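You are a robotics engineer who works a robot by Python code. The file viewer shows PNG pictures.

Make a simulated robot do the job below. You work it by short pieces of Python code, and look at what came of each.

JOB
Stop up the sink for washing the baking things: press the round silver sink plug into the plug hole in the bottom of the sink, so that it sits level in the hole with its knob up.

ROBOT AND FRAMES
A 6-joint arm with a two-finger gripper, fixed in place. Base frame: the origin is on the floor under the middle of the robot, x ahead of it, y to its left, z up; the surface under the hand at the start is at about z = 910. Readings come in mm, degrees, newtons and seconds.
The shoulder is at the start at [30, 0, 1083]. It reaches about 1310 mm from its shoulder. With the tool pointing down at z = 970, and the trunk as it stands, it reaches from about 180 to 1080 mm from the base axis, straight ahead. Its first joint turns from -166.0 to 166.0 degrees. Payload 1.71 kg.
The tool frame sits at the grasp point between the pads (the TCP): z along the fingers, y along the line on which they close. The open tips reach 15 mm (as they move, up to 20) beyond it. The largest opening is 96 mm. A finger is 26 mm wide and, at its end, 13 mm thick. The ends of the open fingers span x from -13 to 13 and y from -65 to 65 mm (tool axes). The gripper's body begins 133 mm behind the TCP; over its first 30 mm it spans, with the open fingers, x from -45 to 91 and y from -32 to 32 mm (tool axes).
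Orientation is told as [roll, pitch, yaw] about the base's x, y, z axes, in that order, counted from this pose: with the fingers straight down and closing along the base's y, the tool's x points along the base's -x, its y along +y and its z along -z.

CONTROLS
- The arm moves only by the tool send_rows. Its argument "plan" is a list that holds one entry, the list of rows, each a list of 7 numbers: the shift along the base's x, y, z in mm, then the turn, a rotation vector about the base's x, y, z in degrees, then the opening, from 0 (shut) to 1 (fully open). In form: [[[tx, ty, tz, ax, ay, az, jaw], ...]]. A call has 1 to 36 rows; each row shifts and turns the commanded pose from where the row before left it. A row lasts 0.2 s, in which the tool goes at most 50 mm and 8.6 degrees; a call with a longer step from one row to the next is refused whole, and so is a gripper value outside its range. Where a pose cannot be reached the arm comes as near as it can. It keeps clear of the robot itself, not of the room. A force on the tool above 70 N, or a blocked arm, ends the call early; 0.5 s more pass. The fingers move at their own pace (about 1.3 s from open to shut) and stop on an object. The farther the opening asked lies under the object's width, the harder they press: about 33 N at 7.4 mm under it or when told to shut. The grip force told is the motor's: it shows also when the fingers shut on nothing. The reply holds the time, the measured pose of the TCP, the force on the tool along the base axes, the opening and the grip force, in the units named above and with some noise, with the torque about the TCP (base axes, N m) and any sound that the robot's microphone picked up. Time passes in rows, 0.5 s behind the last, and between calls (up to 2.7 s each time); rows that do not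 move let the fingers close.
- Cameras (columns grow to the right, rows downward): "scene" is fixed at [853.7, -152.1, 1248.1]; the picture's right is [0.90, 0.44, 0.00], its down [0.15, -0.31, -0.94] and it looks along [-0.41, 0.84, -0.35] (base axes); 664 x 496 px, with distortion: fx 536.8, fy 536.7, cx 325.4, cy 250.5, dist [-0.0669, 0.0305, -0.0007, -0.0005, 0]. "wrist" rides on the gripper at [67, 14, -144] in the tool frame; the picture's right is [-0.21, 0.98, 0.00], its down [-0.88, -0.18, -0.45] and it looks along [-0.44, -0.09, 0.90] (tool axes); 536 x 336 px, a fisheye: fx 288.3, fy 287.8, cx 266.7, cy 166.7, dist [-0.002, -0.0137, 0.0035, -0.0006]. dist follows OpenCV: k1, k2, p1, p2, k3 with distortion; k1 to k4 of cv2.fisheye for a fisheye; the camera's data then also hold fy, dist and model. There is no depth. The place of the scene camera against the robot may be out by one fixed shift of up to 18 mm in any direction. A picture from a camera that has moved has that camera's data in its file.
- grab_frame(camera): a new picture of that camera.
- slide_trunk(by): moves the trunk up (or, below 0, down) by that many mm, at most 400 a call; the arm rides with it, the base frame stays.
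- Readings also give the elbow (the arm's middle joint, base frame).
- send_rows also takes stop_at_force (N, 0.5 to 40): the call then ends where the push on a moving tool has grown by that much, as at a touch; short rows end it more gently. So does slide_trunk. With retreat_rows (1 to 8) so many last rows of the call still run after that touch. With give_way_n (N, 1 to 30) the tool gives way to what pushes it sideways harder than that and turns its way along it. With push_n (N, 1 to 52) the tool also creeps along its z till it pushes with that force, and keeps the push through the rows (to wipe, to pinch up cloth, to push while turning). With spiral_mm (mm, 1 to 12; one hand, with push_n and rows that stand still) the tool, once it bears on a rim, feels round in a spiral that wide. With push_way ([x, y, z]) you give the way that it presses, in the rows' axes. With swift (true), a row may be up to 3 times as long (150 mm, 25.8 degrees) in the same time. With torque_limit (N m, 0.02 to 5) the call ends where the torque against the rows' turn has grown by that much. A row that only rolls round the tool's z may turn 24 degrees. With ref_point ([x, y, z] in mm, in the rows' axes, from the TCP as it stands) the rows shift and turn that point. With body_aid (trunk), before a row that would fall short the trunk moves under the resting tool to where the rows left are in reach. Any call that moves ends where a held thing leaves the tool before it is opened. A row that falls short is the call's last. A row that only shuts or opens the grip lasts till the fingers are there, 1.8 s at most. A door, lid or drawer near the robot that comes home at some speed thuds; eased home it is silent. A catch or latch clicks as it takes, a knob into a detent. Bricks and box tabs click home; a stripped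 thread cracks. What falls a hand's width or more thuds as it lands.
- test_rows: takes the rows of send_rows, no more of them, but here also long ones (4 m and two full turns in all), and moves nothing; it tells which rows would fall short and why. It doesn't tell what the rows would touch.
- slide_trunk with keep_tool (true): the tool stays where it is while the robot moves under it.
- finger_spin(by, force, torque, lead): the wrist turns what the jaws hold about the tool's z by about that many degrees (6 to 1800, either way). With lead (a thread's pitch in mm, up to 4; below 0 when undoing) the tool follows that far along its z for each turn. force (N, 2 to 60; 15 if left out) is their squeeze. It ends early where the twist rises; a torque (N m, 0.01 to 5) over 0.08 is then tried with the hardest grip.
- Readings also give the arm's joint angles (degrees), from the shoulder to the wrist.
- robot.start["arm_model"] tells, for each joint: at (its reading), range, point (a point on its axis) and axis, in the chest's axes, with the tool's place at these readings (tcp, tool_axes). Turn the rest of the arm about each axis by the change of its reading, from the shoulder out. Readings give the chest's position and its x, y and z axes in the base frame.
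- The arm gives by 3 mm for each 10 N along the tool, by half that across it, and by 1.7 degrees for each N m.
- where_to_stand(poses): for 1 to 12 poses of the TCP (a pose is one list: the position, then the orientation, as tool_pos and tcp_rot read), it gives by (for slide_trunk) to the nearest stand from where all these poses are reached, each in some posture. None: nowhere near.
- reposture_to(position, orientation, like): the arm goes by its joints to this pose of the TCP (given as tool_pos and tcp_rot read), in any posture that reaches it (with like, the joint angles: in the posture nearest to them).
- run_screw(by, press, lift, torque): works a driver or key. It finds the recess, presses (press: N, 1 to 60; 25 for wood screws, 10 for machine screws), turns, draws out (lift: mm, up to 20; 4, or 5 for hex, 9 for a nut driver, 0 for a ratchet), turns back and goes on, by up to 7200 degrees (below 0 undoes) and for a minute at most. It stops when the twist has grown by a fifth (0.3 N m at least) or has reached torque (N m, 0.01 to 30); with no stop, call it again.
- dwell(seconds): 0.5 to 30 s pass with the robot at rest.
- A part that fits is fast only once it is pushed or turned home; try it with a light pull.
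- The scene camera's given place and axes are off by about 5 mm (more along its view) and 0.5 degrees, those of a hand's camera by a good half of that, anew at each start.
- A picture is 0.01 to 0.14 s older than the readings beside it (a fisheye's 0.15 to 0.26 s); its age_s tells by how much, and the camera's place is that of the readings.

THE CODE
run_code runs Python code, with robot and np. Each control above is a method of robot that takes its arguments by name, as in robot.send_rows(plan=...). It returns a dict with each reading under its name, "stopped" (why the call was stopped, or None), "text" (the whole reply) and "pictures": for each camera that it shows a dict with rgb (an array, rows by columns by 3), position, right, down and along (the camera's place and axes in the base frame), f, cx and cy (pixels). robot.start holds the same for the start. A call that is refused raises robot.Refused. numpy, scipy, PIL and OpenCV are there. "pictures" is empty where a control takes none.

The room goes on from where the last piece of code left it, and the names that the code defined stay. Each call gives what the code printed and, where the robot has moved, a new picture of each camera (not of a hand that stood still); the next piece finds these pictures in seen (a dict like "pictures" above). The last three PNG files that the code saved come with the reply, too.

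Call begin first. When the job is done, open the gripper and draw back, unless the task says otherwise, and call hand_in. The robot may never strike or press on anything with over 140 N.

Request:
begin()

```text
The code runs in /workdir/runs/start0.
time: 0.0
tool_pos: [298.6, 458.3, 1221.7]
tcp_rot: [0.2, 0.1, 0.0]
force: [0.4, 0.1, 0.3]
ft_torque: [-0.05, -0.02, 0.0]
finger_gap: 95.9
grasp_force: 0.0
joint angles: [-61.7, -3.4, 0.0, 103.1, -0.7, 89.5, 61.7]
elbow: [14.5, -24.9, 1582.3]
trunk travel left (down, up): [-250.0, 140.0]
chest position: [16.8, 0.6, 1082.2]
chest axes: [[0.9999, -0.0002, -0.0155], [0.0002, 1.0, -0.0001], [0.0155, 0.0001, 0.9999]]
at 0 s; pictures: scene, wrist
```

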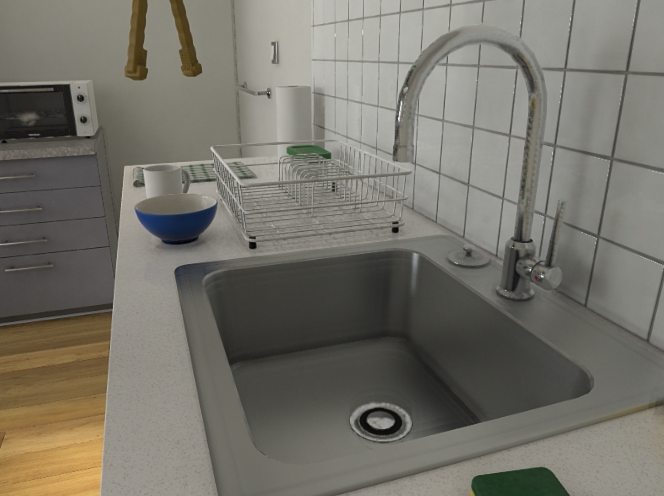

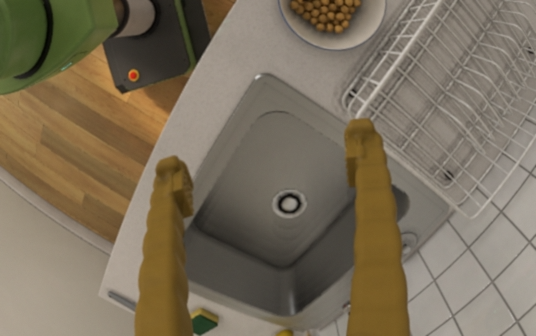

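```python
from PIL import Image
import cv2, json
st=robot.start
for k,v in st.items():
    if k!='pictures': print(k, v)
for c,p in st['pictures'].items():
    print(c,{k:(v if k!='rgb' else v.shape) for k,v in p.items()})
def crop(p,box,s,name):
    im=Image.fromarray(p['rgb']).crop(box)
    im=im.resize((im.width*s,im.height*s),Image.BICUBIC); im.save(name)
crop(st['pictures']['scene'],(420,200,580,320),6,'a.png')
crop(st['pictures']['scene'],(330,380,440,460),8,'b.png')
crop(st['pictures']['wrist'],(0,0,536,336),2,'c.png')
```

```text
stopped None
text time: 0.0
tool_pos: [298.6, 458.3, 1221.7]
tcp_rot: [0.2, 0.1, 0.0]
force: [0.4, 0.1, 0.3]
ft_torque: [-0.05, -0.02, 0.0]
finger_gap: 95.9
grasp_force: 0.0
joint angles: [-61.7, -3.4, 0.0, 103.1, -0.7, 89.5, 61.7]
elbow: [14.5, -24.9, 1582.3]
trunk travel left (down, up): [-250.0, 140.0]
chest position: [16.8, 0.6, 1082.2]
chest axes: [[0.9999, -0.0002, -0.0155], [0.0002, 1.0, -0.0001], [0.0155, 0.0001, 0.9999]]
time 0.0
tool_pos [298.6, 458.3, 1221.7]
tcp_rot [0.2, 0.1, 0.0]
force [0.4, 0.1, 0.3]
ft_torque [-0.05, -0.02, 0.0]
finger_gap 95.9
grasp_force 0.0
joint angles [-61.7, -3.4, 0.0, 103.1, -0.7, 89.5, 61.7]
elbow [14.5, -24.9, 1582.3]
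trunk travel left (down, up) [-250.0, 140.0]
chest position [16.8, 0.6, 1082.2]
chest axes [[0.9999, -0.0002, -0.0155], [0.0002, 1.0, -0.0001], [0.0155, 0.0001, 0.9999]]
arm_model {'at': [-61.72, -3.4, 0.0, 103.09, -0.69, 89.53, 61.72], 'range': [[-164.0, 164.0], [-52.0, 84.0], [0.0, 0.0], [28.0, 167.0], [-164.0, 164.0], [-115.0, 115.0], [-172.0, 172.0]], 'point': [[15.9, -0.1, -177.4], [13.2, -0.1, 0.6], [6.6, -7.9, 150.0], [-8.6, -26.2, 498.7], [205.6, 369.1, 397.7], [253.0, 457.1, 398.4], [255.0, 457.2, 333.4]], 'axis': [[0.0155, 0.0001, -0.9999], [0.0, 0.0, 0.0], [0.0, 0.0, 0.0], [0.0, 0.0, 0.0], [0.4738, 0.8806, 0.0074], [-0.8803, 0.4738, -0.0256], [0.03, 0.0017, -0.9996]], 'slides': [False, False, False, False, False, False, False], 'tcp': [260.6, 457.5, 146.5], 'tool_axes': [[-0.9996, 0.0, -0.03], [0.0, 1.0, 0.0017], [0.03, 0.0017, -0.9996]]}
scene {'position': array([ 853.7, -152.1, 1248.1]), 'right': array([0.8976, 0.4409, 0.    ]), 'down': array([ 0.1529, -0.3112, -0.938 ]), 'along': array([-0.4135,  0.8419, -0.3467]), 'f': 536.8, 'cx': 325.4, 'cy': 250.5, 'fy': 536.7, 'dist': array([-0.0669,  0.0305, -0.0007, -0.0005,  0.    ]), 'model': 'radial', 'age_s': 0.089, 'rgb': (496, 664, 3)}
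wrist {'position': array([ 233.4,  473.6, 1364.7]), 'right': array([2.063e-01, 9.785e-01, 8.000e-04]), 'down': array([ 0.877 , -0.1852,  0.4432]), 'along': array([ 0.4338, -0.0907, -0.8964]), 'f': 288.3, 'cx': 266.7, 'cy': 166.7, 'fy': 287.8, 'dist': array([-0.002 , -0.0137,  0.0035, -0.0006]), 'model': 'fisheye', 'age_s': 0.216, 'rgb': (336, 536, 3)}
at 0 s; pictures: a.png, b.png, c.png
```

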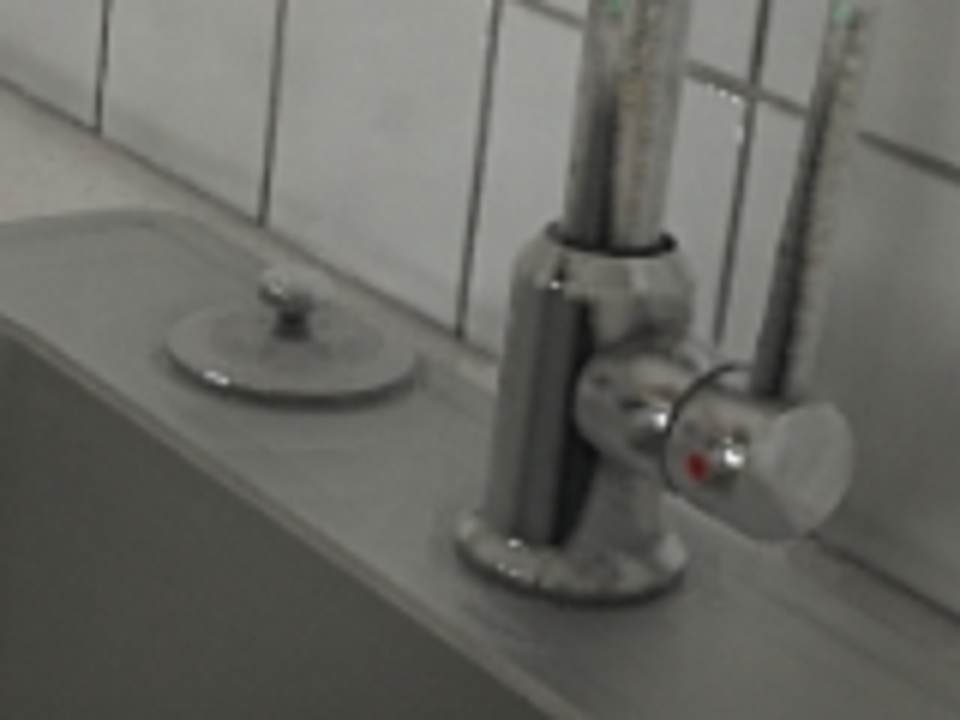

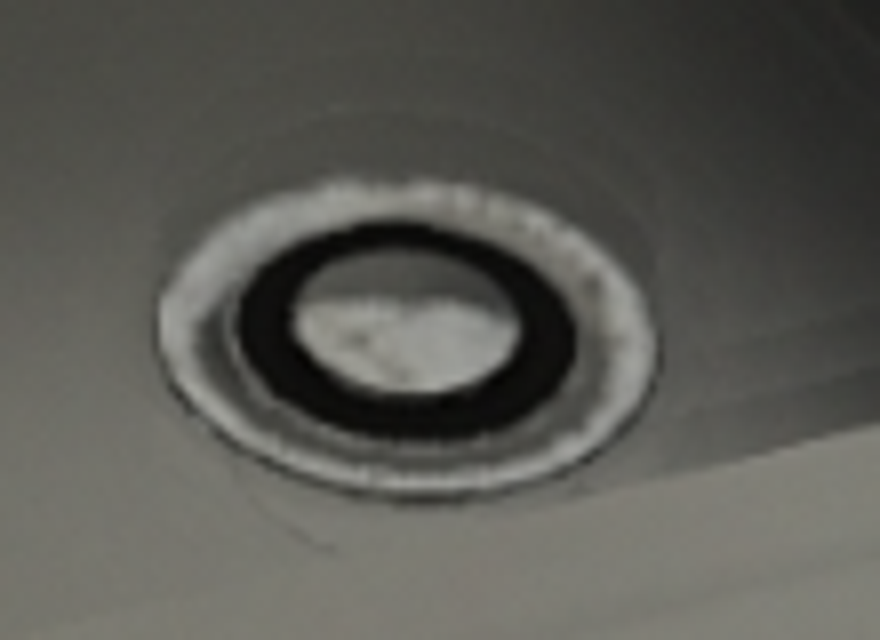

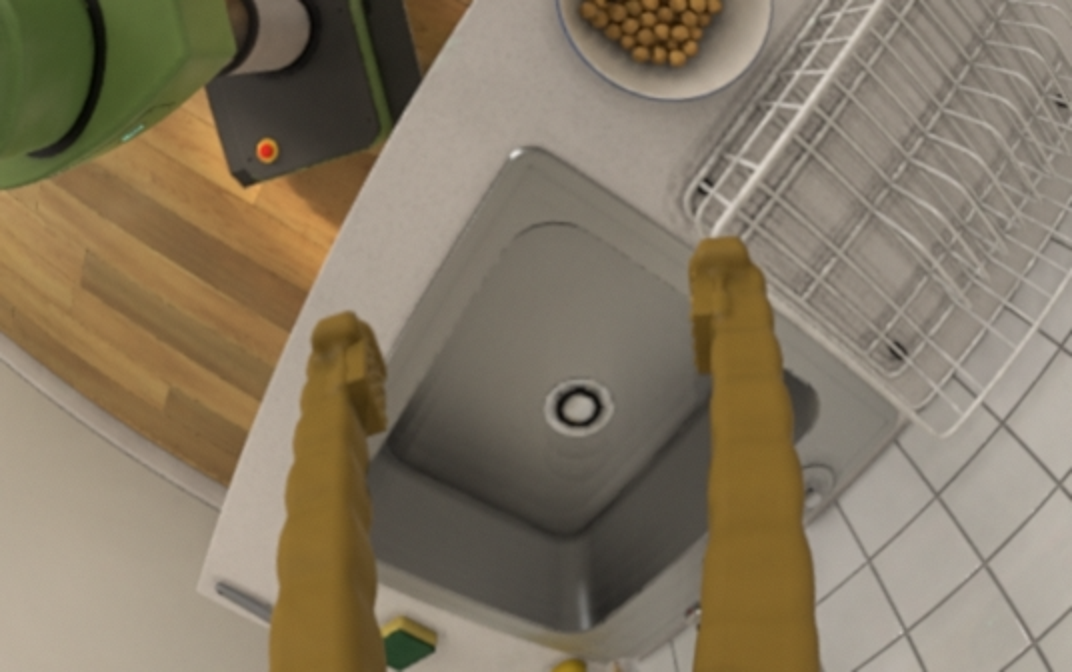

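```python
from scipy.spatial.transform import Rotation as Rot
def ray(p,u,v):
    K=np.array([[p['f'],0,p['cx']],[0,p['fy'],p['cy']],[0,0,1.]])
    pt=np.array([[[u,v]]],float)
    if p['model']=='fisheye': q=cv2.fisheye.undistortPoints(pt,K,np.array(p['dist'],float))[0,0]
    else: q=cv2.undistortPoints(pt,K,np.array(p['dist'],float))[0,0]
    d=q[0]*p['right']+q[1]*p['down']+p['along']
    return np.array(p['position'],float), d/np.linalg.norm(d)
def proj(p,X):
    X=np.atleast_2d(np.array(X,float))-p['position']
    c=np.stack([X@p['right'],X@p['down'],X@p['along']],1)
    K=np.array([[p['f'],0,p['cx']],[0,p['fy'],p['cy']],[0,0,1.]])
    if p['model']=='fisheye': q,_=cv2.fisheye.projectPoints(c[None],np.zeros(3),np.zeros(3),K,np.array(p['dist'],float))
    else: q,_=cv2.projectPoints(c,np.zeros(3),np.zeros(3),K,np.array(p['dist'],float))
    return q.reshape(-1,2)
def onz(p,u,v,z):
    o,d=ray(p,u,v); return o+d*(z-o[2])/d[2]
def tri(obs):
    A=np.zeros((3,3));b=np.zeros(3)
    for p,u,v in obs:
        o,d=ray(p,u,v);M=np.eye(3)-np.outer(d,d);A+=M;b+=M@o
    X=np.linalg.solve(A,b)
    return X,[np.round(proj(p,X)[0]-[u,v],1) for p,u,v in obs]
np.set_printoptions(precision=1,suppress=True)
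S0=st['pictures']['scene'];W0=st['pictures']['wrist']
print('drain',tri([(S0,380.7,421.2),(W0,289.2,203.3)]))
print('plug',tri([(S0,468,258),(W0,406,244)]))
for n,(u,v) in dict(plug=(468,259),tap=(515,292),c1=(175,267),c2=(450,235),edgeA=(124,168),edgeB=(101,490),wall1=(440,224),wall2=(660,350),bowl=(178,240),rack1=(252,248),rack2=(396,232),inL=(203,278),inB=(415,250),inR=(594,382),inN=(262,455)).items():
    print(n,onz(S0,u,v,912))
print('plug w', onz(S0,446.8,258,915),onz(S0,489.8,260,915))
```

```text
drain (array([645.2, 447.6, 753.2]), [array([-1.4,  0.8]), array([0.7, 0.6])])
plug (array([700.2, 694.7, 927.1]), [array([-0.9,  1. ]), array([0.6, 0.7])])
plug [694.4 735.  912. ]
tap [788.4 628.  912. ]
c1 [262.  481.3 912. ]
c2 [634.1 851.  912. ]
edgeA [-444.6 1055.9  912. ]
edgeB [538.3  69.8 912. ]
wall1 [597.6 913.2 912. ]
wall2 [974.9 529.  912. ]
bowl [173.9 591.5 912. ]
rack1 [326.4 616.6 912. ]
rack2 [532.3 821.7 912. ]
inL [333.8 464.9 912. ]
inB [597.6 738.  912. ]
inR [901.6 419.8 912. ]
inN [634.5 165.7 912. ]
plug w [661.6 715.7 915. ] [730.9 738.9 915. ]
at 0 s; pictures: none, as the robot has not moved
```

```python
nv=np.array([1,1,0])/2**.5; tv=np.array([1,-1,0])/2**.5
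def nt(X): X=np.array(X,float); return np.array([X@nv,X@tv,X[2]])
def xyz(n,t,z): return n*nv+t*tv+np.array([0,0,z])
def ont(p,u,v,t):
    o,d=ray(p,u,v); return o+d*(t-o@tv)/(d@tv)
for t in (60,113,160):
  for n,(u,v) in dict(end=(402,161),top=(480,26),right=(538,100),base=(515,292),lever=(561,200),hand=(553,277)).items():
    print(t,n,nt(ont(S0,u,v,t)))
crop(S0,(332,0,664,330),3,'a.png')
print(robot.where_to_stand(poses=[[697,715,935,0,0,45],[645,448,770,0,0,45]]))
```

```text
60 end [ 828.2   60.  1110.2]
60 top [ 934.2   60.  1284.1]
60 right [1043.3   60.  1186.9]
60 base [1046.7   60.   882. ]
60 lever [1113.    60.  1031.9]
60 hand [1121.4   60.   898.2]
113 end [ 801.2  113.  1121.4]
113 top [ 898.6  113.  1281.2]
113 right [ 998.7  113.  1191.9]
113 base [1001.9  113.   911.8]
113 lever [1062.8  113.  1049.5]
113 hand [1070.5  113.   926.6]
160 end [ 777.2  160.  1131.4]
160 top [ 867.   160.  1278.6]
160 right [ 959.2  160.  1196.3]
160 base [962.1 160.  938.2]
160 lever [1018.3  160.  1065.1]
160 hand [1025.4  160.   951.9]
{'stopped': None, 'text': 'by: 0.0', 'by': 0.0, 'pictures': {}}
at 0 s; pictures: scene, wrist, a.png
```

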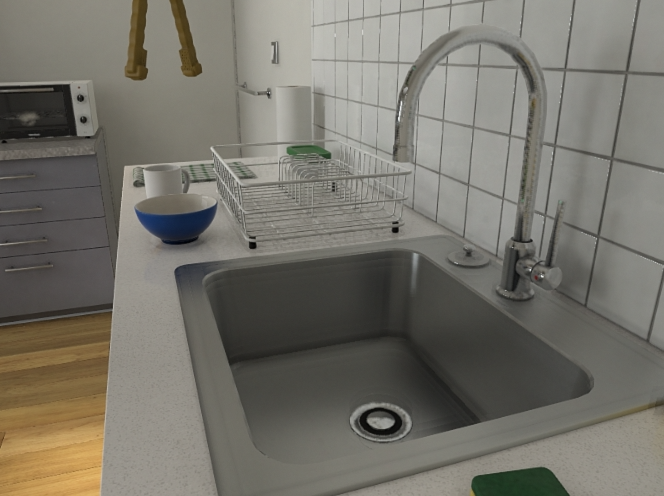

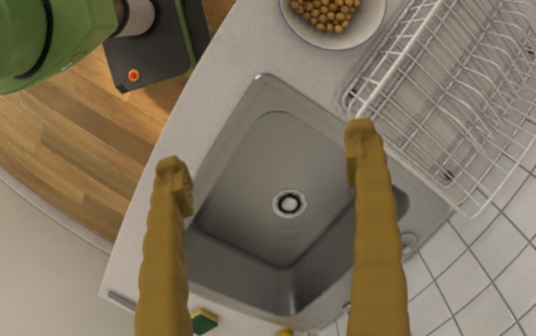

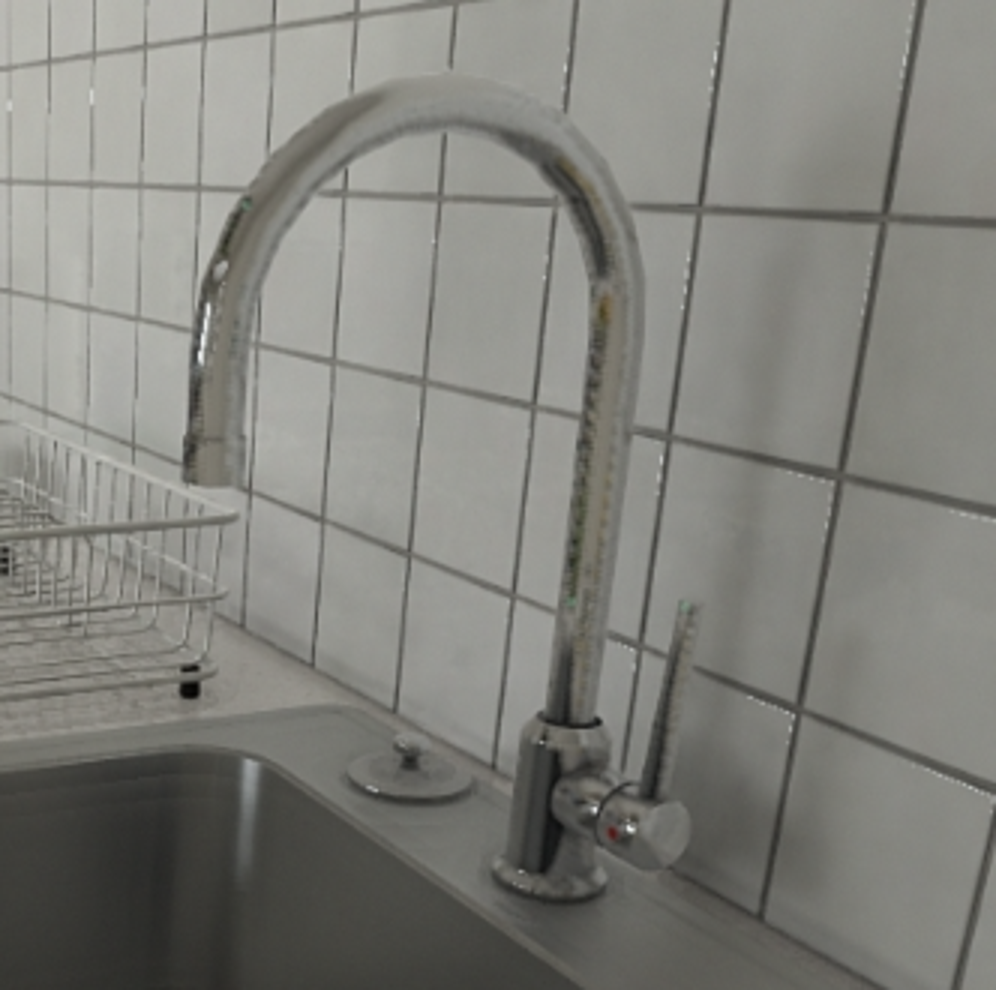

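```python
R0=np.diag([-1.,1,-1])
def Rof(rpy): return Rot.from_euler('xyz',rpy,degrees=True).as_matrix()@R0
last=dict(st)
JAW=1.0
def show(r):
    global last
    last=r
    print('stop',r['stopped'],'| pos',np.array(r['tool_pos']),'nt',nt(r['tool_pos']),'rot',r['tcp_rot'],'F',r['force'],'T',r['ft_torque'],'gap',r['finger_gap'],'g',r['grasp_force'])
    for l in r['text'].split('\n'):
        if not l.startswith(('time','tool_pos','tcp_rot','force','ft_t','finger_gap','grasp_f','chest','trunk')): print('   ',l)
    return r
def rows_to(pos,rpy=None,jaw=None,step=25,astep=5):
    jaw=JAW if jaw is None else jaw
    d=np.array(pos,float)-np.array(last['tool_pos'])
    rv=np.zeros(3) if rpy is None else Rot.from_matrix(Rof(rpy)@Rof(last['tcp_rot']).T).as_rotvec(degrees=True)
    n=int(max(1,np.ceil(np.linalg.norm(d)/step),np.ceil(np.linalg.norm(rv)/astep)))
    return [[*map(float,d/n),*map(float,rv/n),float(jaw)] for _ in range(n)]
def go(pos,rpy=None,jaw=None,step=25,astep=5,hold=2,**kw):
    global JAW
    if jaw is not None: JAW=jaw
    rows=rows_to(pos,rpy,JAW,step,astep)
    rows+= [[0,0,0,0,0,0,float(JAW)]]*min(hold,36-len(rows))
    return show(robot.send_rows(plan=[rows],**kw))
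def grab(c):
    r=robot.grab_frame(camera=c); return r['pictures'][c]
print(robot.test_rows(plan=[rows_to(xyz(660,-30,1220),[0,0,45])])['text'])
go(xyz(660,-30,1220),[0,0,45])
W1=grab('wrist'); crop(W1,(0,0,536,336),2,'a.png')
```

```text
every row is in reach
stop None | pos [ 444.6  487.6 1219.3] nt [ 659.2  -30.4 1219.3] rot [0.1, 0.0, 45.0] F [0.7, 0.2, -0.1] T [0.0, 0.0, 0.0] gap 95.9 g 0.1
    mean force: [-0.16, 0.08, 0.22]
    joint angles: [-51.2, 8.7, 0.0, 102.3, -0.6, 89.6, 6.2]
    elbow: [75.2, 61.0, 1575.1]
    joints allow a turn about the tool's z of: [160.0, -170.0]
at 3 s; pictures: scene, wrist, a.png
```

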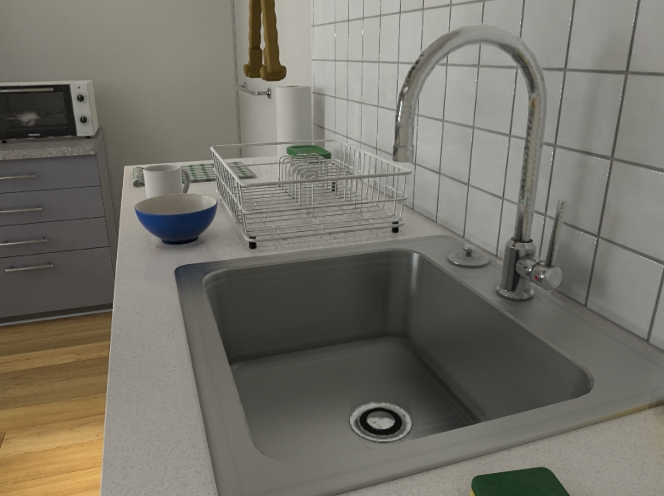

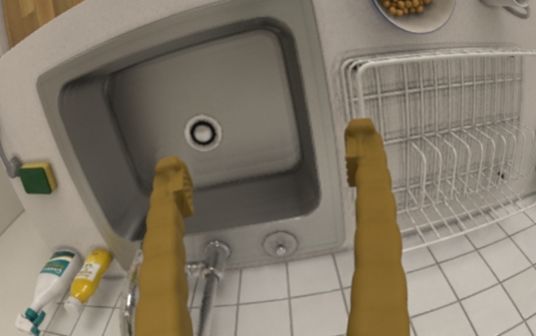

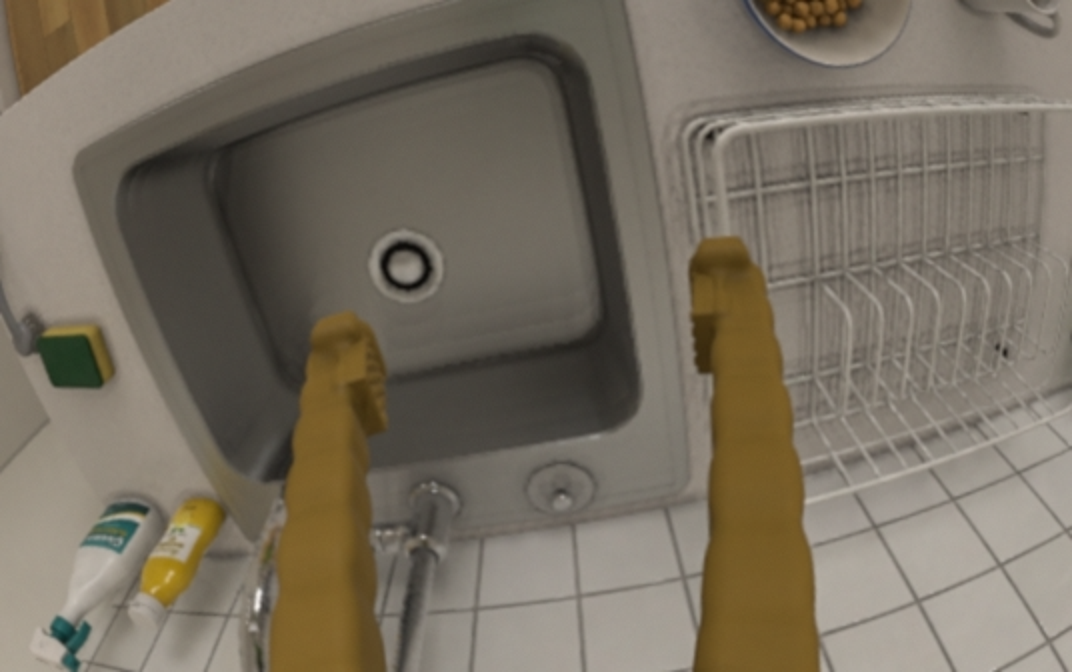

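```python
go(xyz(660,-30,1220),[0,0,45],jaw=0.4,hold=6)
W2=grab('wrist'); crop(W2,(100,216,320,336),5,'a.png'); crop(W2,(170,100,240,170),10,'b.png')
X,e=tri([(S0,380.7,421.2),(W0,289.2,203.3),(W1,202.7,132.7)]);print('drain',X,nt(X),e)
X,e=tri([(S0,468,248.5),(W1,281,251)]);print('knob',X,nt(X),e)
X,e=tri([(S0,468.3,258),(W1,280,244.5)]);print('plug',X,nt(X),e)
X,e=tri([(S0,515,292),(W1,217,250)]);print('tap',X,nt(X),e)
```

```text
stop None | pos [ 445.8  487.5 1220.1] nt [ 659.9  -29.5 1220.1] rot [-0.1, -0.1, 45.1] F [-0.3, -0.4, 1.2] T [0.02, 0.02, 0.02] gap 38.0 g 0.0
    mean force: [0.03, 0.03, 0.03]
    joint angles: [-51.3, 8.7, 0.0, 102.2, -0.8, 89.4, 6.2]
    elbow: [75.2, 61.0, 1575.1]
    joints allow a turn about the tool's z of: [160.0, -170.0]
drain [646.3 447.3 753.8] [773.3 140.7 753.8] [array([-0.7,  0.8]), array([0.6, 1.1]), array([ 0.4, -0.8])]
knob [700.6 689.2 947.1] [982.7   8.  947.1] [array([-0.2,  0.2]), array([-0. ,  0.3])]
plug [701.6 688.2 929.8] [982.7   9.5 929.8] [array([-1. ,  0.8]), array([-0. ,  1.1])]
tap [790.1 590.7 926.3] [976.4 141.  926.3] [array([-1.1,  1. ]), array([-0.1,  1. ])]
at 5 s; pictures: scene, wrist, a.png, b.png
```

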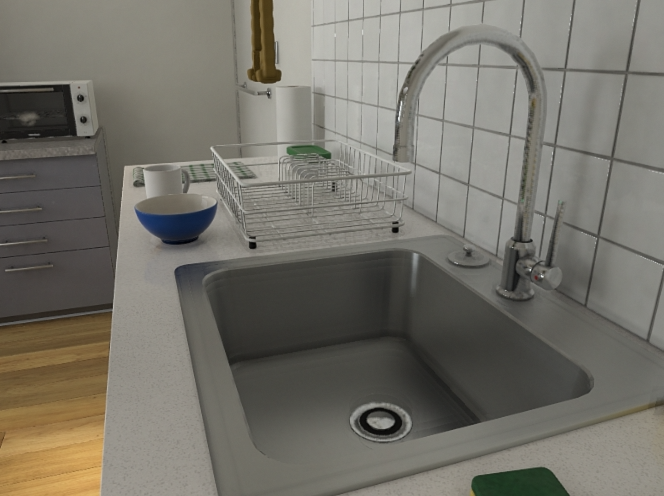

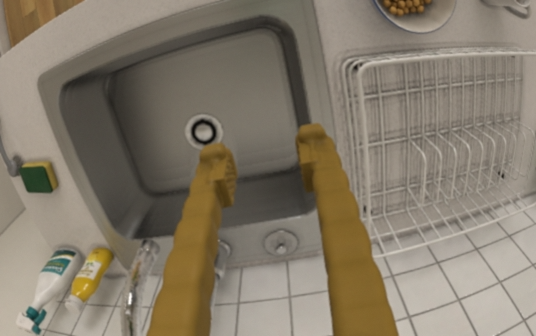

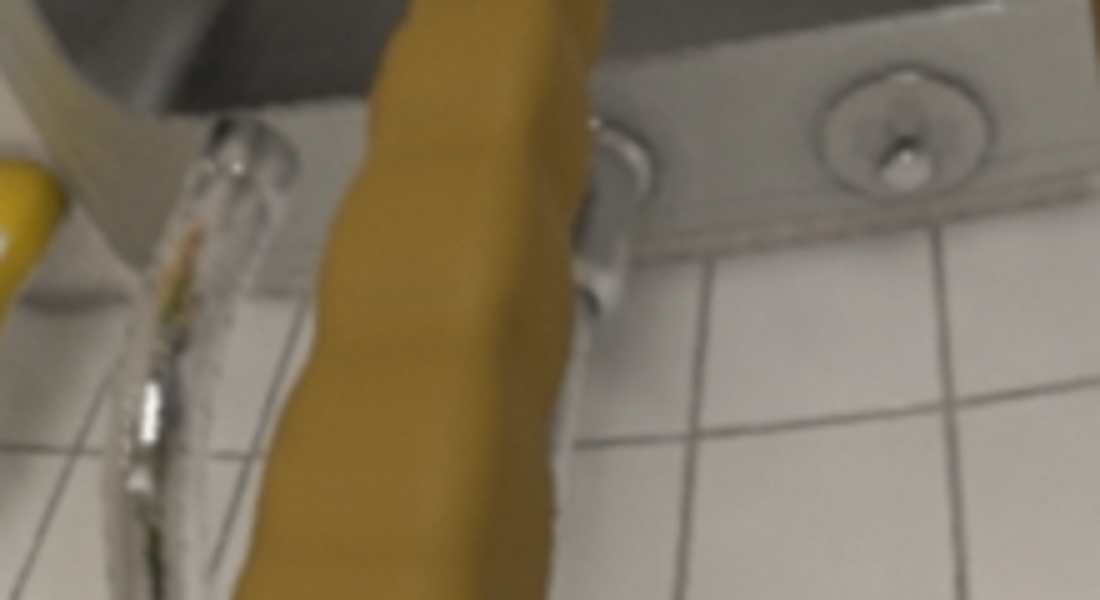

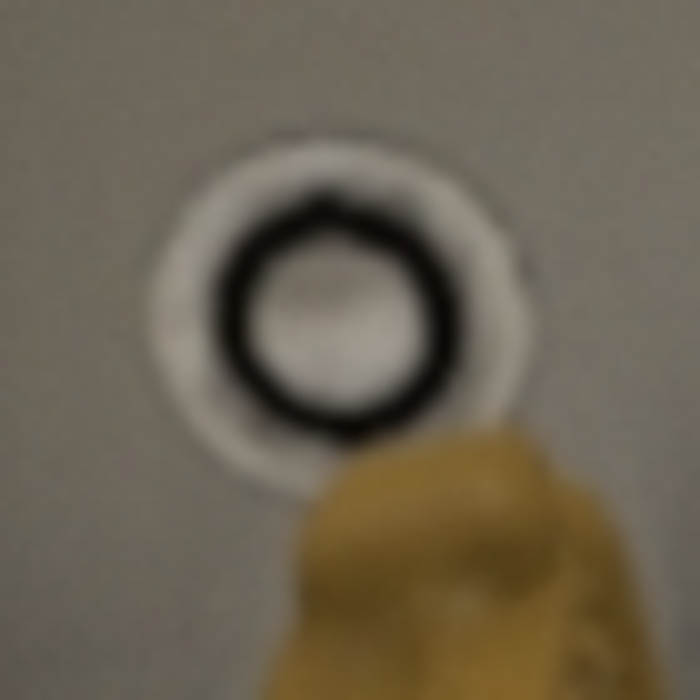

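```python
X,e=tri([(S0,402.5,160),(W2,150,248)]);print('spout end',X,nt(X),e)
tg=xyz(780,-20,1080)
print(robot.test_rows(plan=[rows_to(tg,[0,0,45])])['text'])
go(tg,[0,0,45],jaw=0.6)
W3=grab('wrist'); crop(W3,(0,0,536,336),2,'a.png')
```

```text
spout end [ 654.9  459.6 1127.1] [ 788.1  138.  1127.1] [array([-0.7,  0.7]), array([-0.1,  1. ])]
every row is in reach
stop None | pos [ 536.4  566.2 1079.4] nt [ 779.7  -21.1 1079.4] rot [-0.1, 0.0, 45.1] F [-0.4, 0.5, -0.2] T [-0.03, -0.07, 0.02] gap 57.1 g 0.1
    mean force: [0.56, 0.31, -0.65]
    joint angles: [-49.3, 26.9, 0.0, 114.2, -0.7, 89.5, 4.3]
    elbow: [175.7, 170.9, 1528.4]
    joints allow a turn about the tool's z of: [160.0, -170.0]
at 7 s; pictures: scene, wrist, a.png
```

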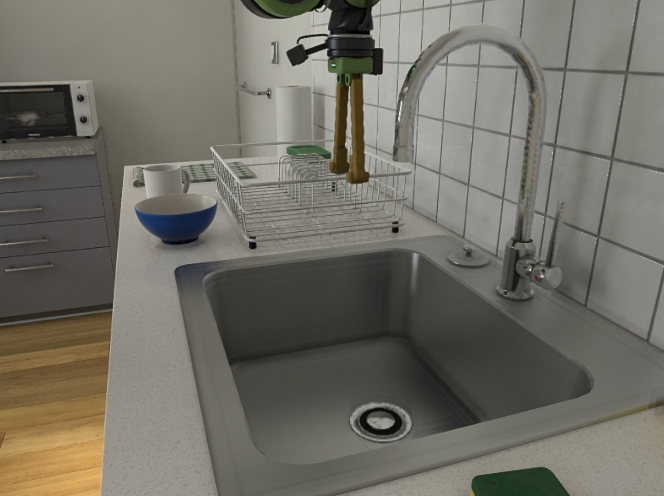

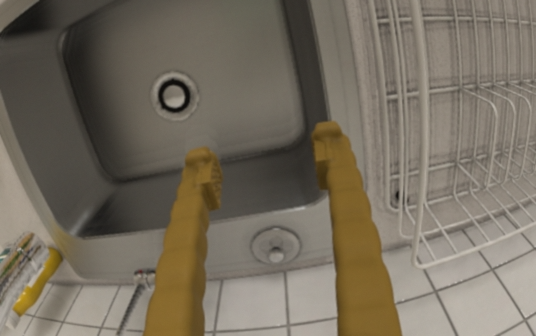

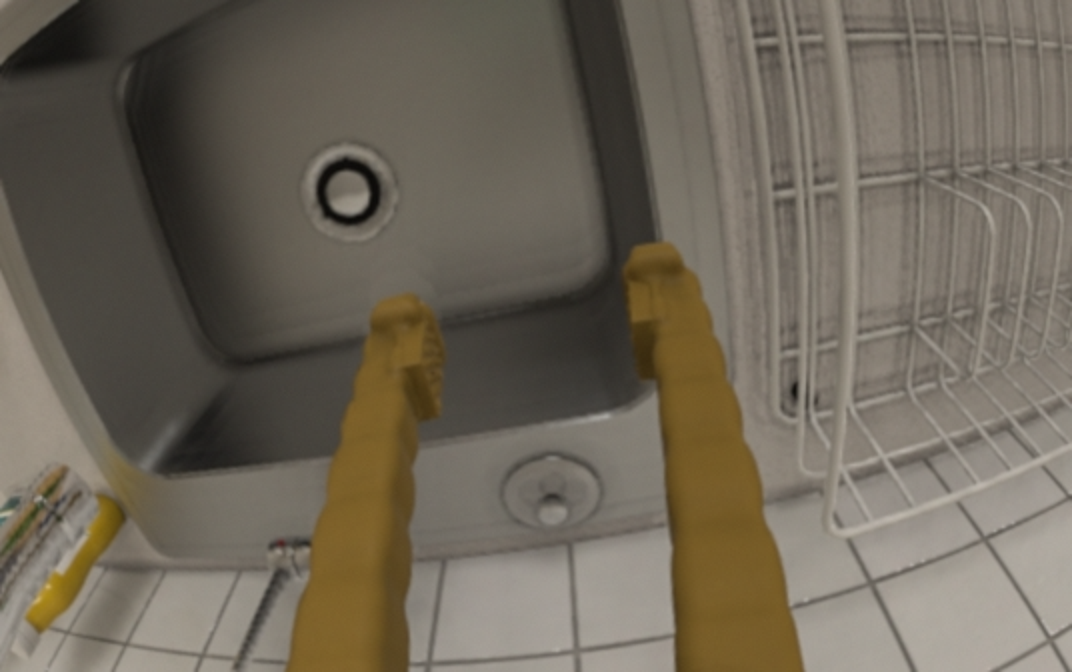

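```python
tg=xyz(880,-5,990)
print(robot.test_rows(plan=[rows_to(tg,[0,0,45])])['text'])
go(tg,[0,0,45],jaw=0.6)
W4=grab('wrist'); S4=grab('scene'); crop(W4,(200,150,350,290),6,'a.png'); crop(S4,(200,0,560,300),3,'b.png')
```

```text
every row is in reach
stop None | pos [618.6 625.4 989. ] nt [879.6  -4.8 989. ] rot [-0.1, 0.0, 45.1] F [0.5, -0.4, -0.1] T [-0.04, -0.02, 0.0] gap 57.1 g 0.0
    mean force: [0.36, 0.15, -0.02]
    joint angles: [-47.7, 41.7, 0.0, 116.4, -0.7, 89.4, 2.7]
    elbow: [253.3, 245.3, 1457.0]
    joints allow a turn about the tool's z of: [170.0, -170.0]
at 9 s; pictures: scene, wrist, a.png, b.png
```

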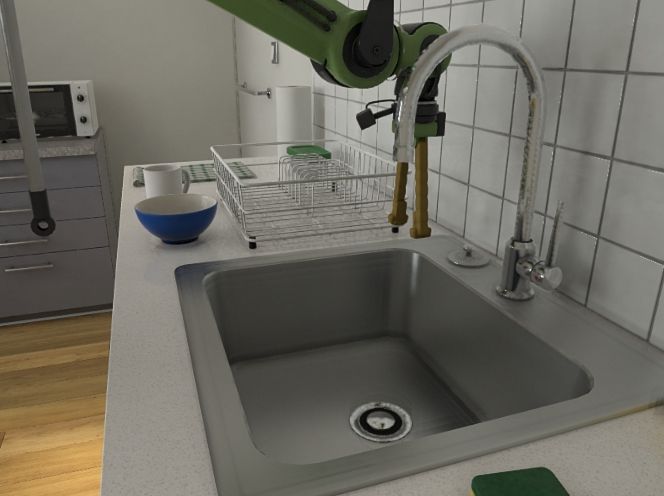

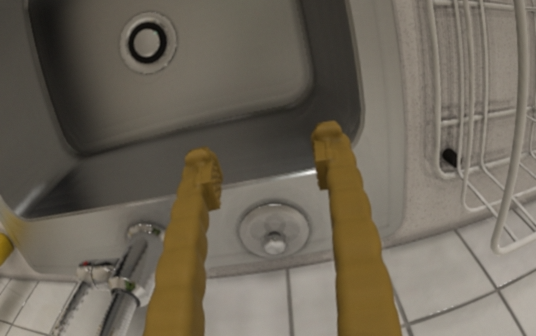

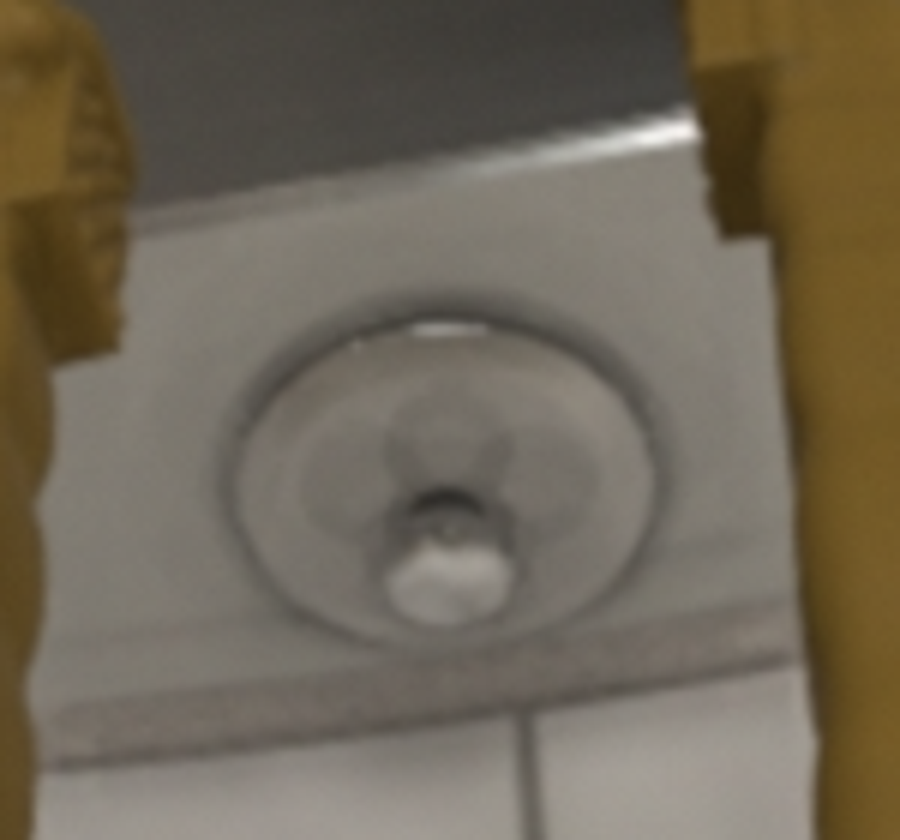

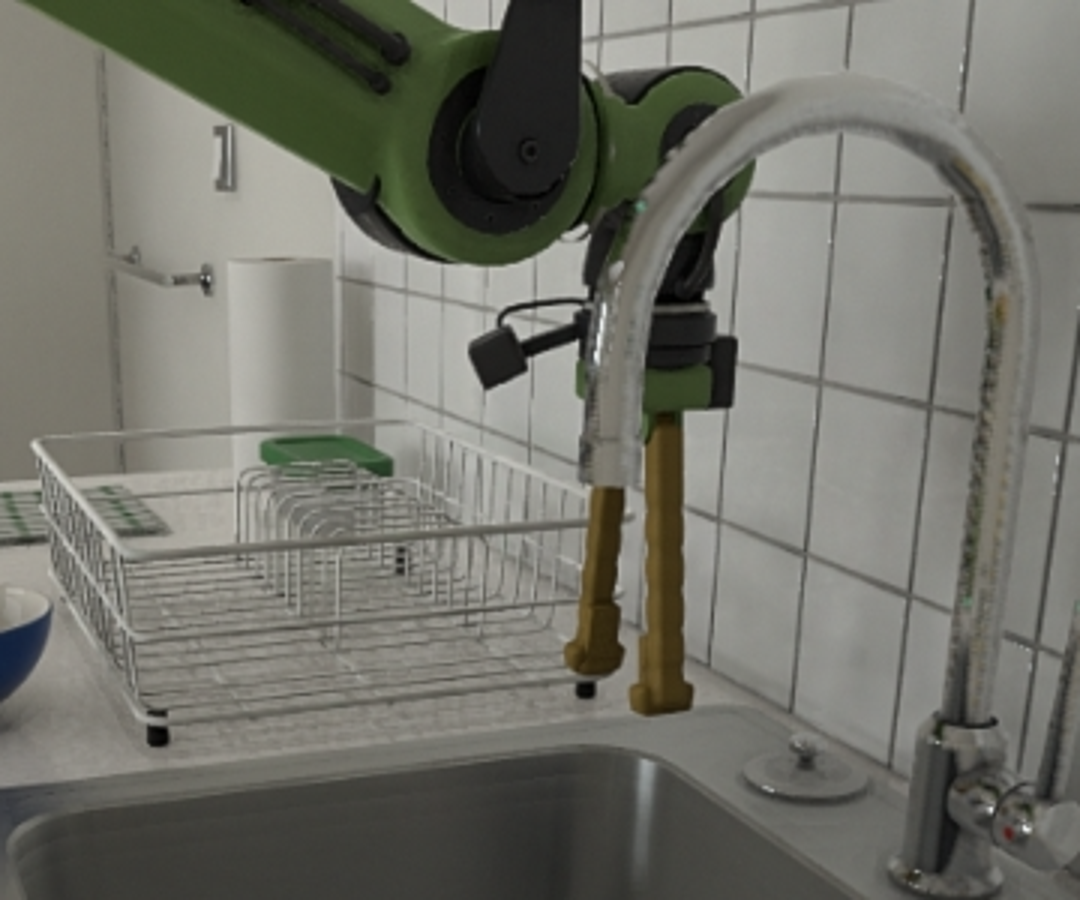

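```python
for t in (0,30,60,90):
    print(t,[nt(ont(S4,u,v,t)) for u,v in [(42,226),(8,0),(376,50),(430,45),(451,50),(445,125),(365,88),(380,0),(421,238)]])
print(proj(S4,[last['elbow'],last['tool_pos']]))
# knob top & disc from wrist only
X,e=tri([(W4,274.7,246.5),(W3,276,255.5),(W1,281,250.5)]);print('knob w',nt(X),e)
X,e=tri([(W4,274.7,246.5),(W3,276,255.5),(S4,467.8,247.5)]);print('knob',nt(X),e)
X,e=tri([(W4,274.3,230.3),(W3,276,245.5),(W1,280,244.5)]);print('disc w',nt(X),e)
X,e=tri([(W4,148.3,42),(W3,175,96),(W1,202.7,132.7),(W0,289.2,203.3)]);print('drain w',nt(X),e)
for z in (910,915,920,925):
    print(z,[nt(onz(W4,u,v,z)) for u,v in [(210,278),(287,268.5),(332,260.5)]])
crop(S4,(0,0,130,260),4,'a.png')
```

```text
0 [array([ 364.1,    0. , 1047.6]), array([ 370.8,   -0. , 1307.3]), array([ 811.7,   -0. , 1253. ]), array([ 894.6,   -0. , 1260.4]), array([ 929.1,   -0. , 1254. ]), array([ 927.7,   -0. , 1147.7]), array([ 796.7,    0. , 1203. ]), array([ 815.6,    0. , 1316.4]), array([898.9,   0. , 972.3])]
30 [array([ 369.7,   30. , 1056.1]), array([ 376.1,   30. , 1304.8]), array([ 798.4,   30. , 1252.8]), array([ 877.8,   30. , 1259.8]), array([ 910.9,   30. , 1253.8]), array([ 909.5,   30. , 1152. ]), array([ 784. ,   30. , 1204.9]), array([ 802.1,   30. , 1313.5]), array([882.,  30., 984.])]
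60 [array([ 375.3,   60. , 1064.5]), array([ 381.4,   60. , 1302.3]), array([ 785.1,   60. , 1252.6]), array([ 861. ,   60. , 1259.3]), array([ 892.6,   60. , 1253.5]), array([ 891.3,   60. , 1156.2]), array([ 771.3,   60. , 1206.8]), array([ 788.7,   60. , 1310.6]), array([865. ,  60. , 995.6])]
90 [array([ 380.8,   90. , 1073. ]), array([ 386.6,   90. , 1299.8]), array([ 771.8,   90. , 1252.4]), array([ 844.2,   90. , 1258.8]), array([ 874.3,   90. , 1253.3]), array([ 873.1,   90. , 1160.4]), array([ 758.7,   90. , 1208.7]), array([ 775.2,   90. , 1307.7]), array([ 848. ,   90. , 1007.2])]
[[ -44.1 -167.5]
 [ 409.3  228.3]]
knob w [984.7   8.7 942.2] [array([ 0.4, -0.2]), array([0.1, 0.4]), array([-0.3, -0.1])]
knob [980.5   8.4 948. ] [array([0. , 0.7]), array([-0.1,  1.2]), array([-1. ,  0.9])]
disc w [964.1   5.7 945.6] [array([-0.3,  0.4]), array([-0.5,  0.8]), array([ 0.4, -0.7])]
drain w [780.3 147.4 733.1] [array([-1.2,  1. ]), array([-0.6, -0.7]), array([ 0.3, -0.4]), array([ 0.8, -0.3])]
910 [array([1049.9,   97.4,  910. ]), array([1049.8,    7.2,  910. ]), array([1049.6,  -43.3,  910. ])]
915 [array([1044.6,   94.8,  915. ]), array([1044.5,    6.5,  915. ]), array([1044.3,  -42.8,  915. ])]
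920 [array([1039.3,   92.1,  920. ]), array([1039.2,    5.9,  920. ]), array([1039. ,  -42.3,  920. ])]
925 [array([1034. ,   89.5,  925. ]), array([1033.9,    5.3,  925. ]), array([1033.7,  -41.8,  925. ])]
at 9 s; pictures: a.png
```

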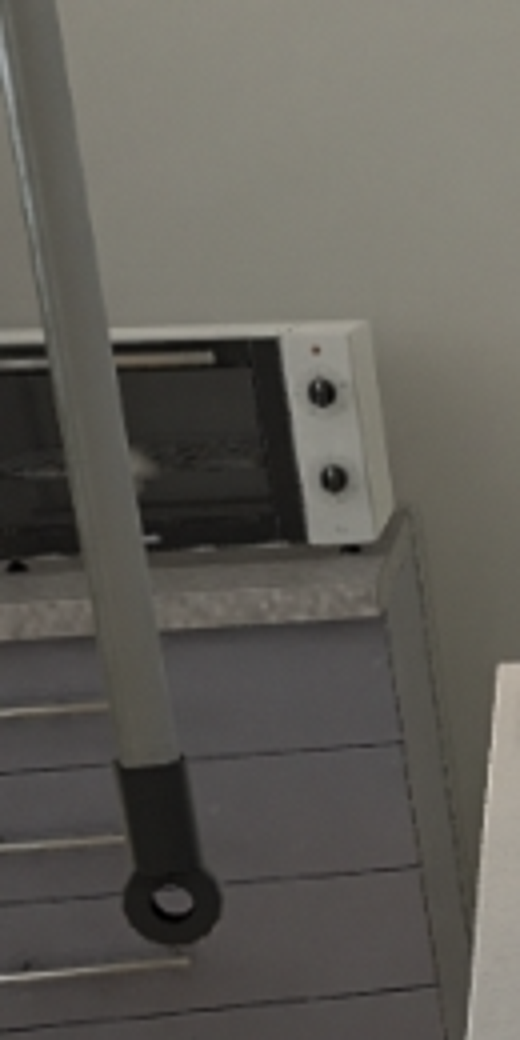

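```python
RPY=[0,-10,45]
tg=xyz(935,8,985)
print(robot.test_rows(plan=[rows_to(tg,RPY)])['text'])
go(tg,RPY,jaw=0.6,step=15,astep=3)
W5=grab('wrist'); S5=grab('scene'); crop(W5,(180,100,360,270),5,'a.png'); crop(S5,(380,160,530,300),6,'b.png')
```

```text
every row is in reach
stop None | pos [668.2 655.8 986.6] nt [936.2   8.8 986.6] rot [0.2, -9.8, 44.7] F [0.8, 0.0, 0.3] T [0.01, -0.01, -0.04] gap 57.1 g 0.0
    mean force: [0.0, 0.0, 0.01]
    joint angles: [-46.7, 43.5, 0.0, 115.9, -0.8, 79.6, 2.0]
    elbow: [263.5, 250.0, 1445.9]
    joints allow a turn about the tool's z of: [170.0, -170.0]
at 10 s; pictures: scene, wrist, a.png, b.png
```

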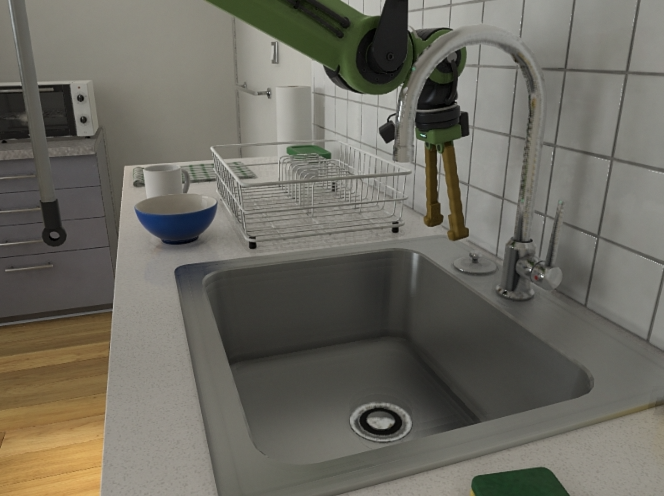

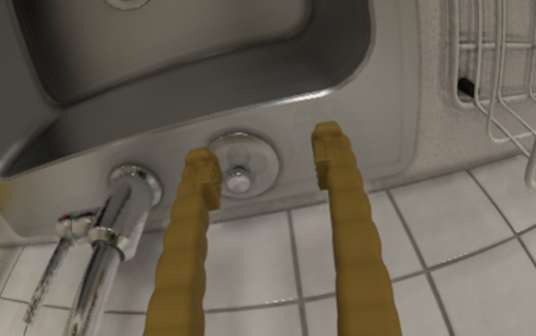

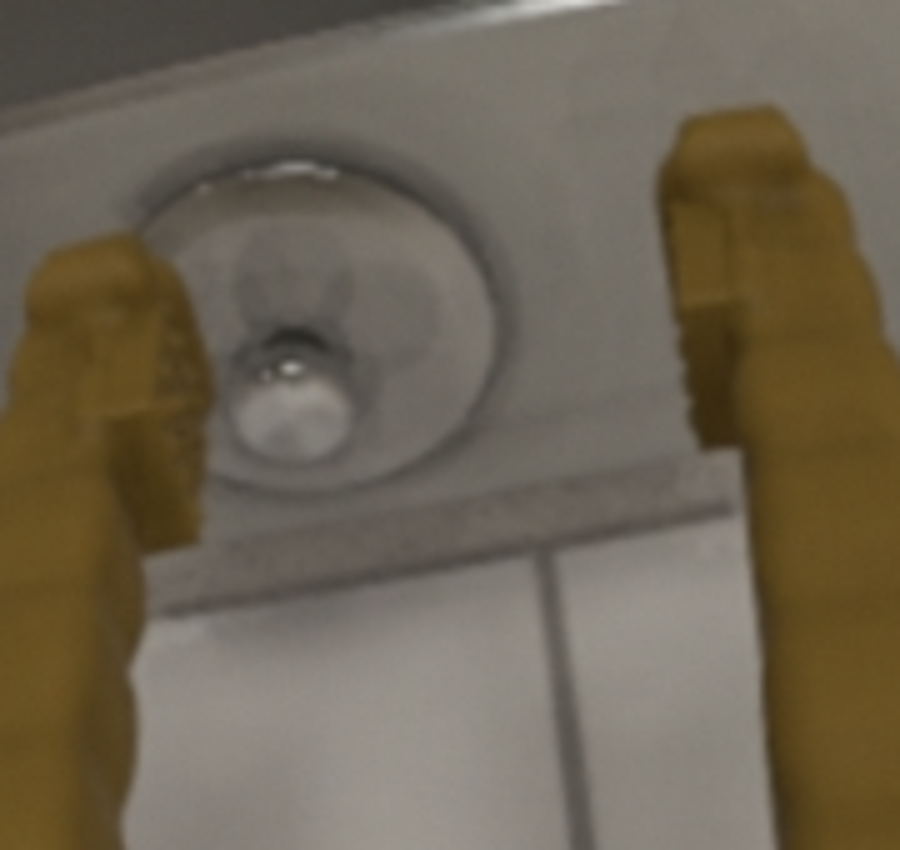

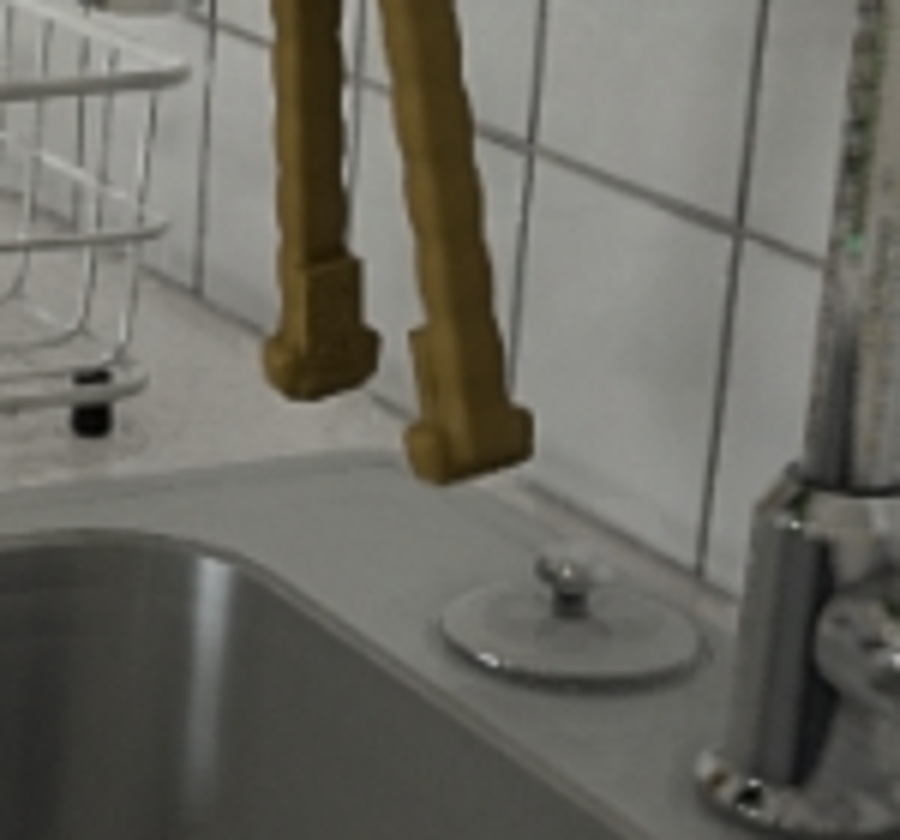

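```python
show(robot.dwell(seconds=2))
W6=grab('wrist'); S6=grab('scene')
ims=[Image.fromarray(p['rgb']).crop((430,225,530,305)).resize((500,400),Image.BICUBIC) for p in (S0,S4,S5,S6)]
o=Image.new('RGB',(1000,800))
for i,m in enumerate(ims): o.paste(m,((i%2)*500,(i//2)*400))
o.save('a.png')
crop(W6,(180,100,360,270),5,'b.png')
X,e=tri([(W5,238.3,182),(S5,475,254.6)]);print('knob',nt(X),e)
```

```text
stop None | pos [667.8 655.8 986.7] nt [935.9   8.5 986.7] rot [0.2, -9.8, 44.7] F [0.5, 0.0, 0.5] T [-0.02, -0.02, 0.01] gap 57.1 g 0.2
    mean force: [-0.12, -0.08, -0.04]
    joint angles: [-46.7, 43.4, 0.0, 115.9, -0.8, 79.5, 2.1]
    elbow: [265.2, 248.8, 1445.7]
knob [976.6  37.2 947.5] [array([-0.1,  1. ]), array([-0.4,  0.3])]
at 12 s; pictures: scene, wrist, a.png, b.png
```

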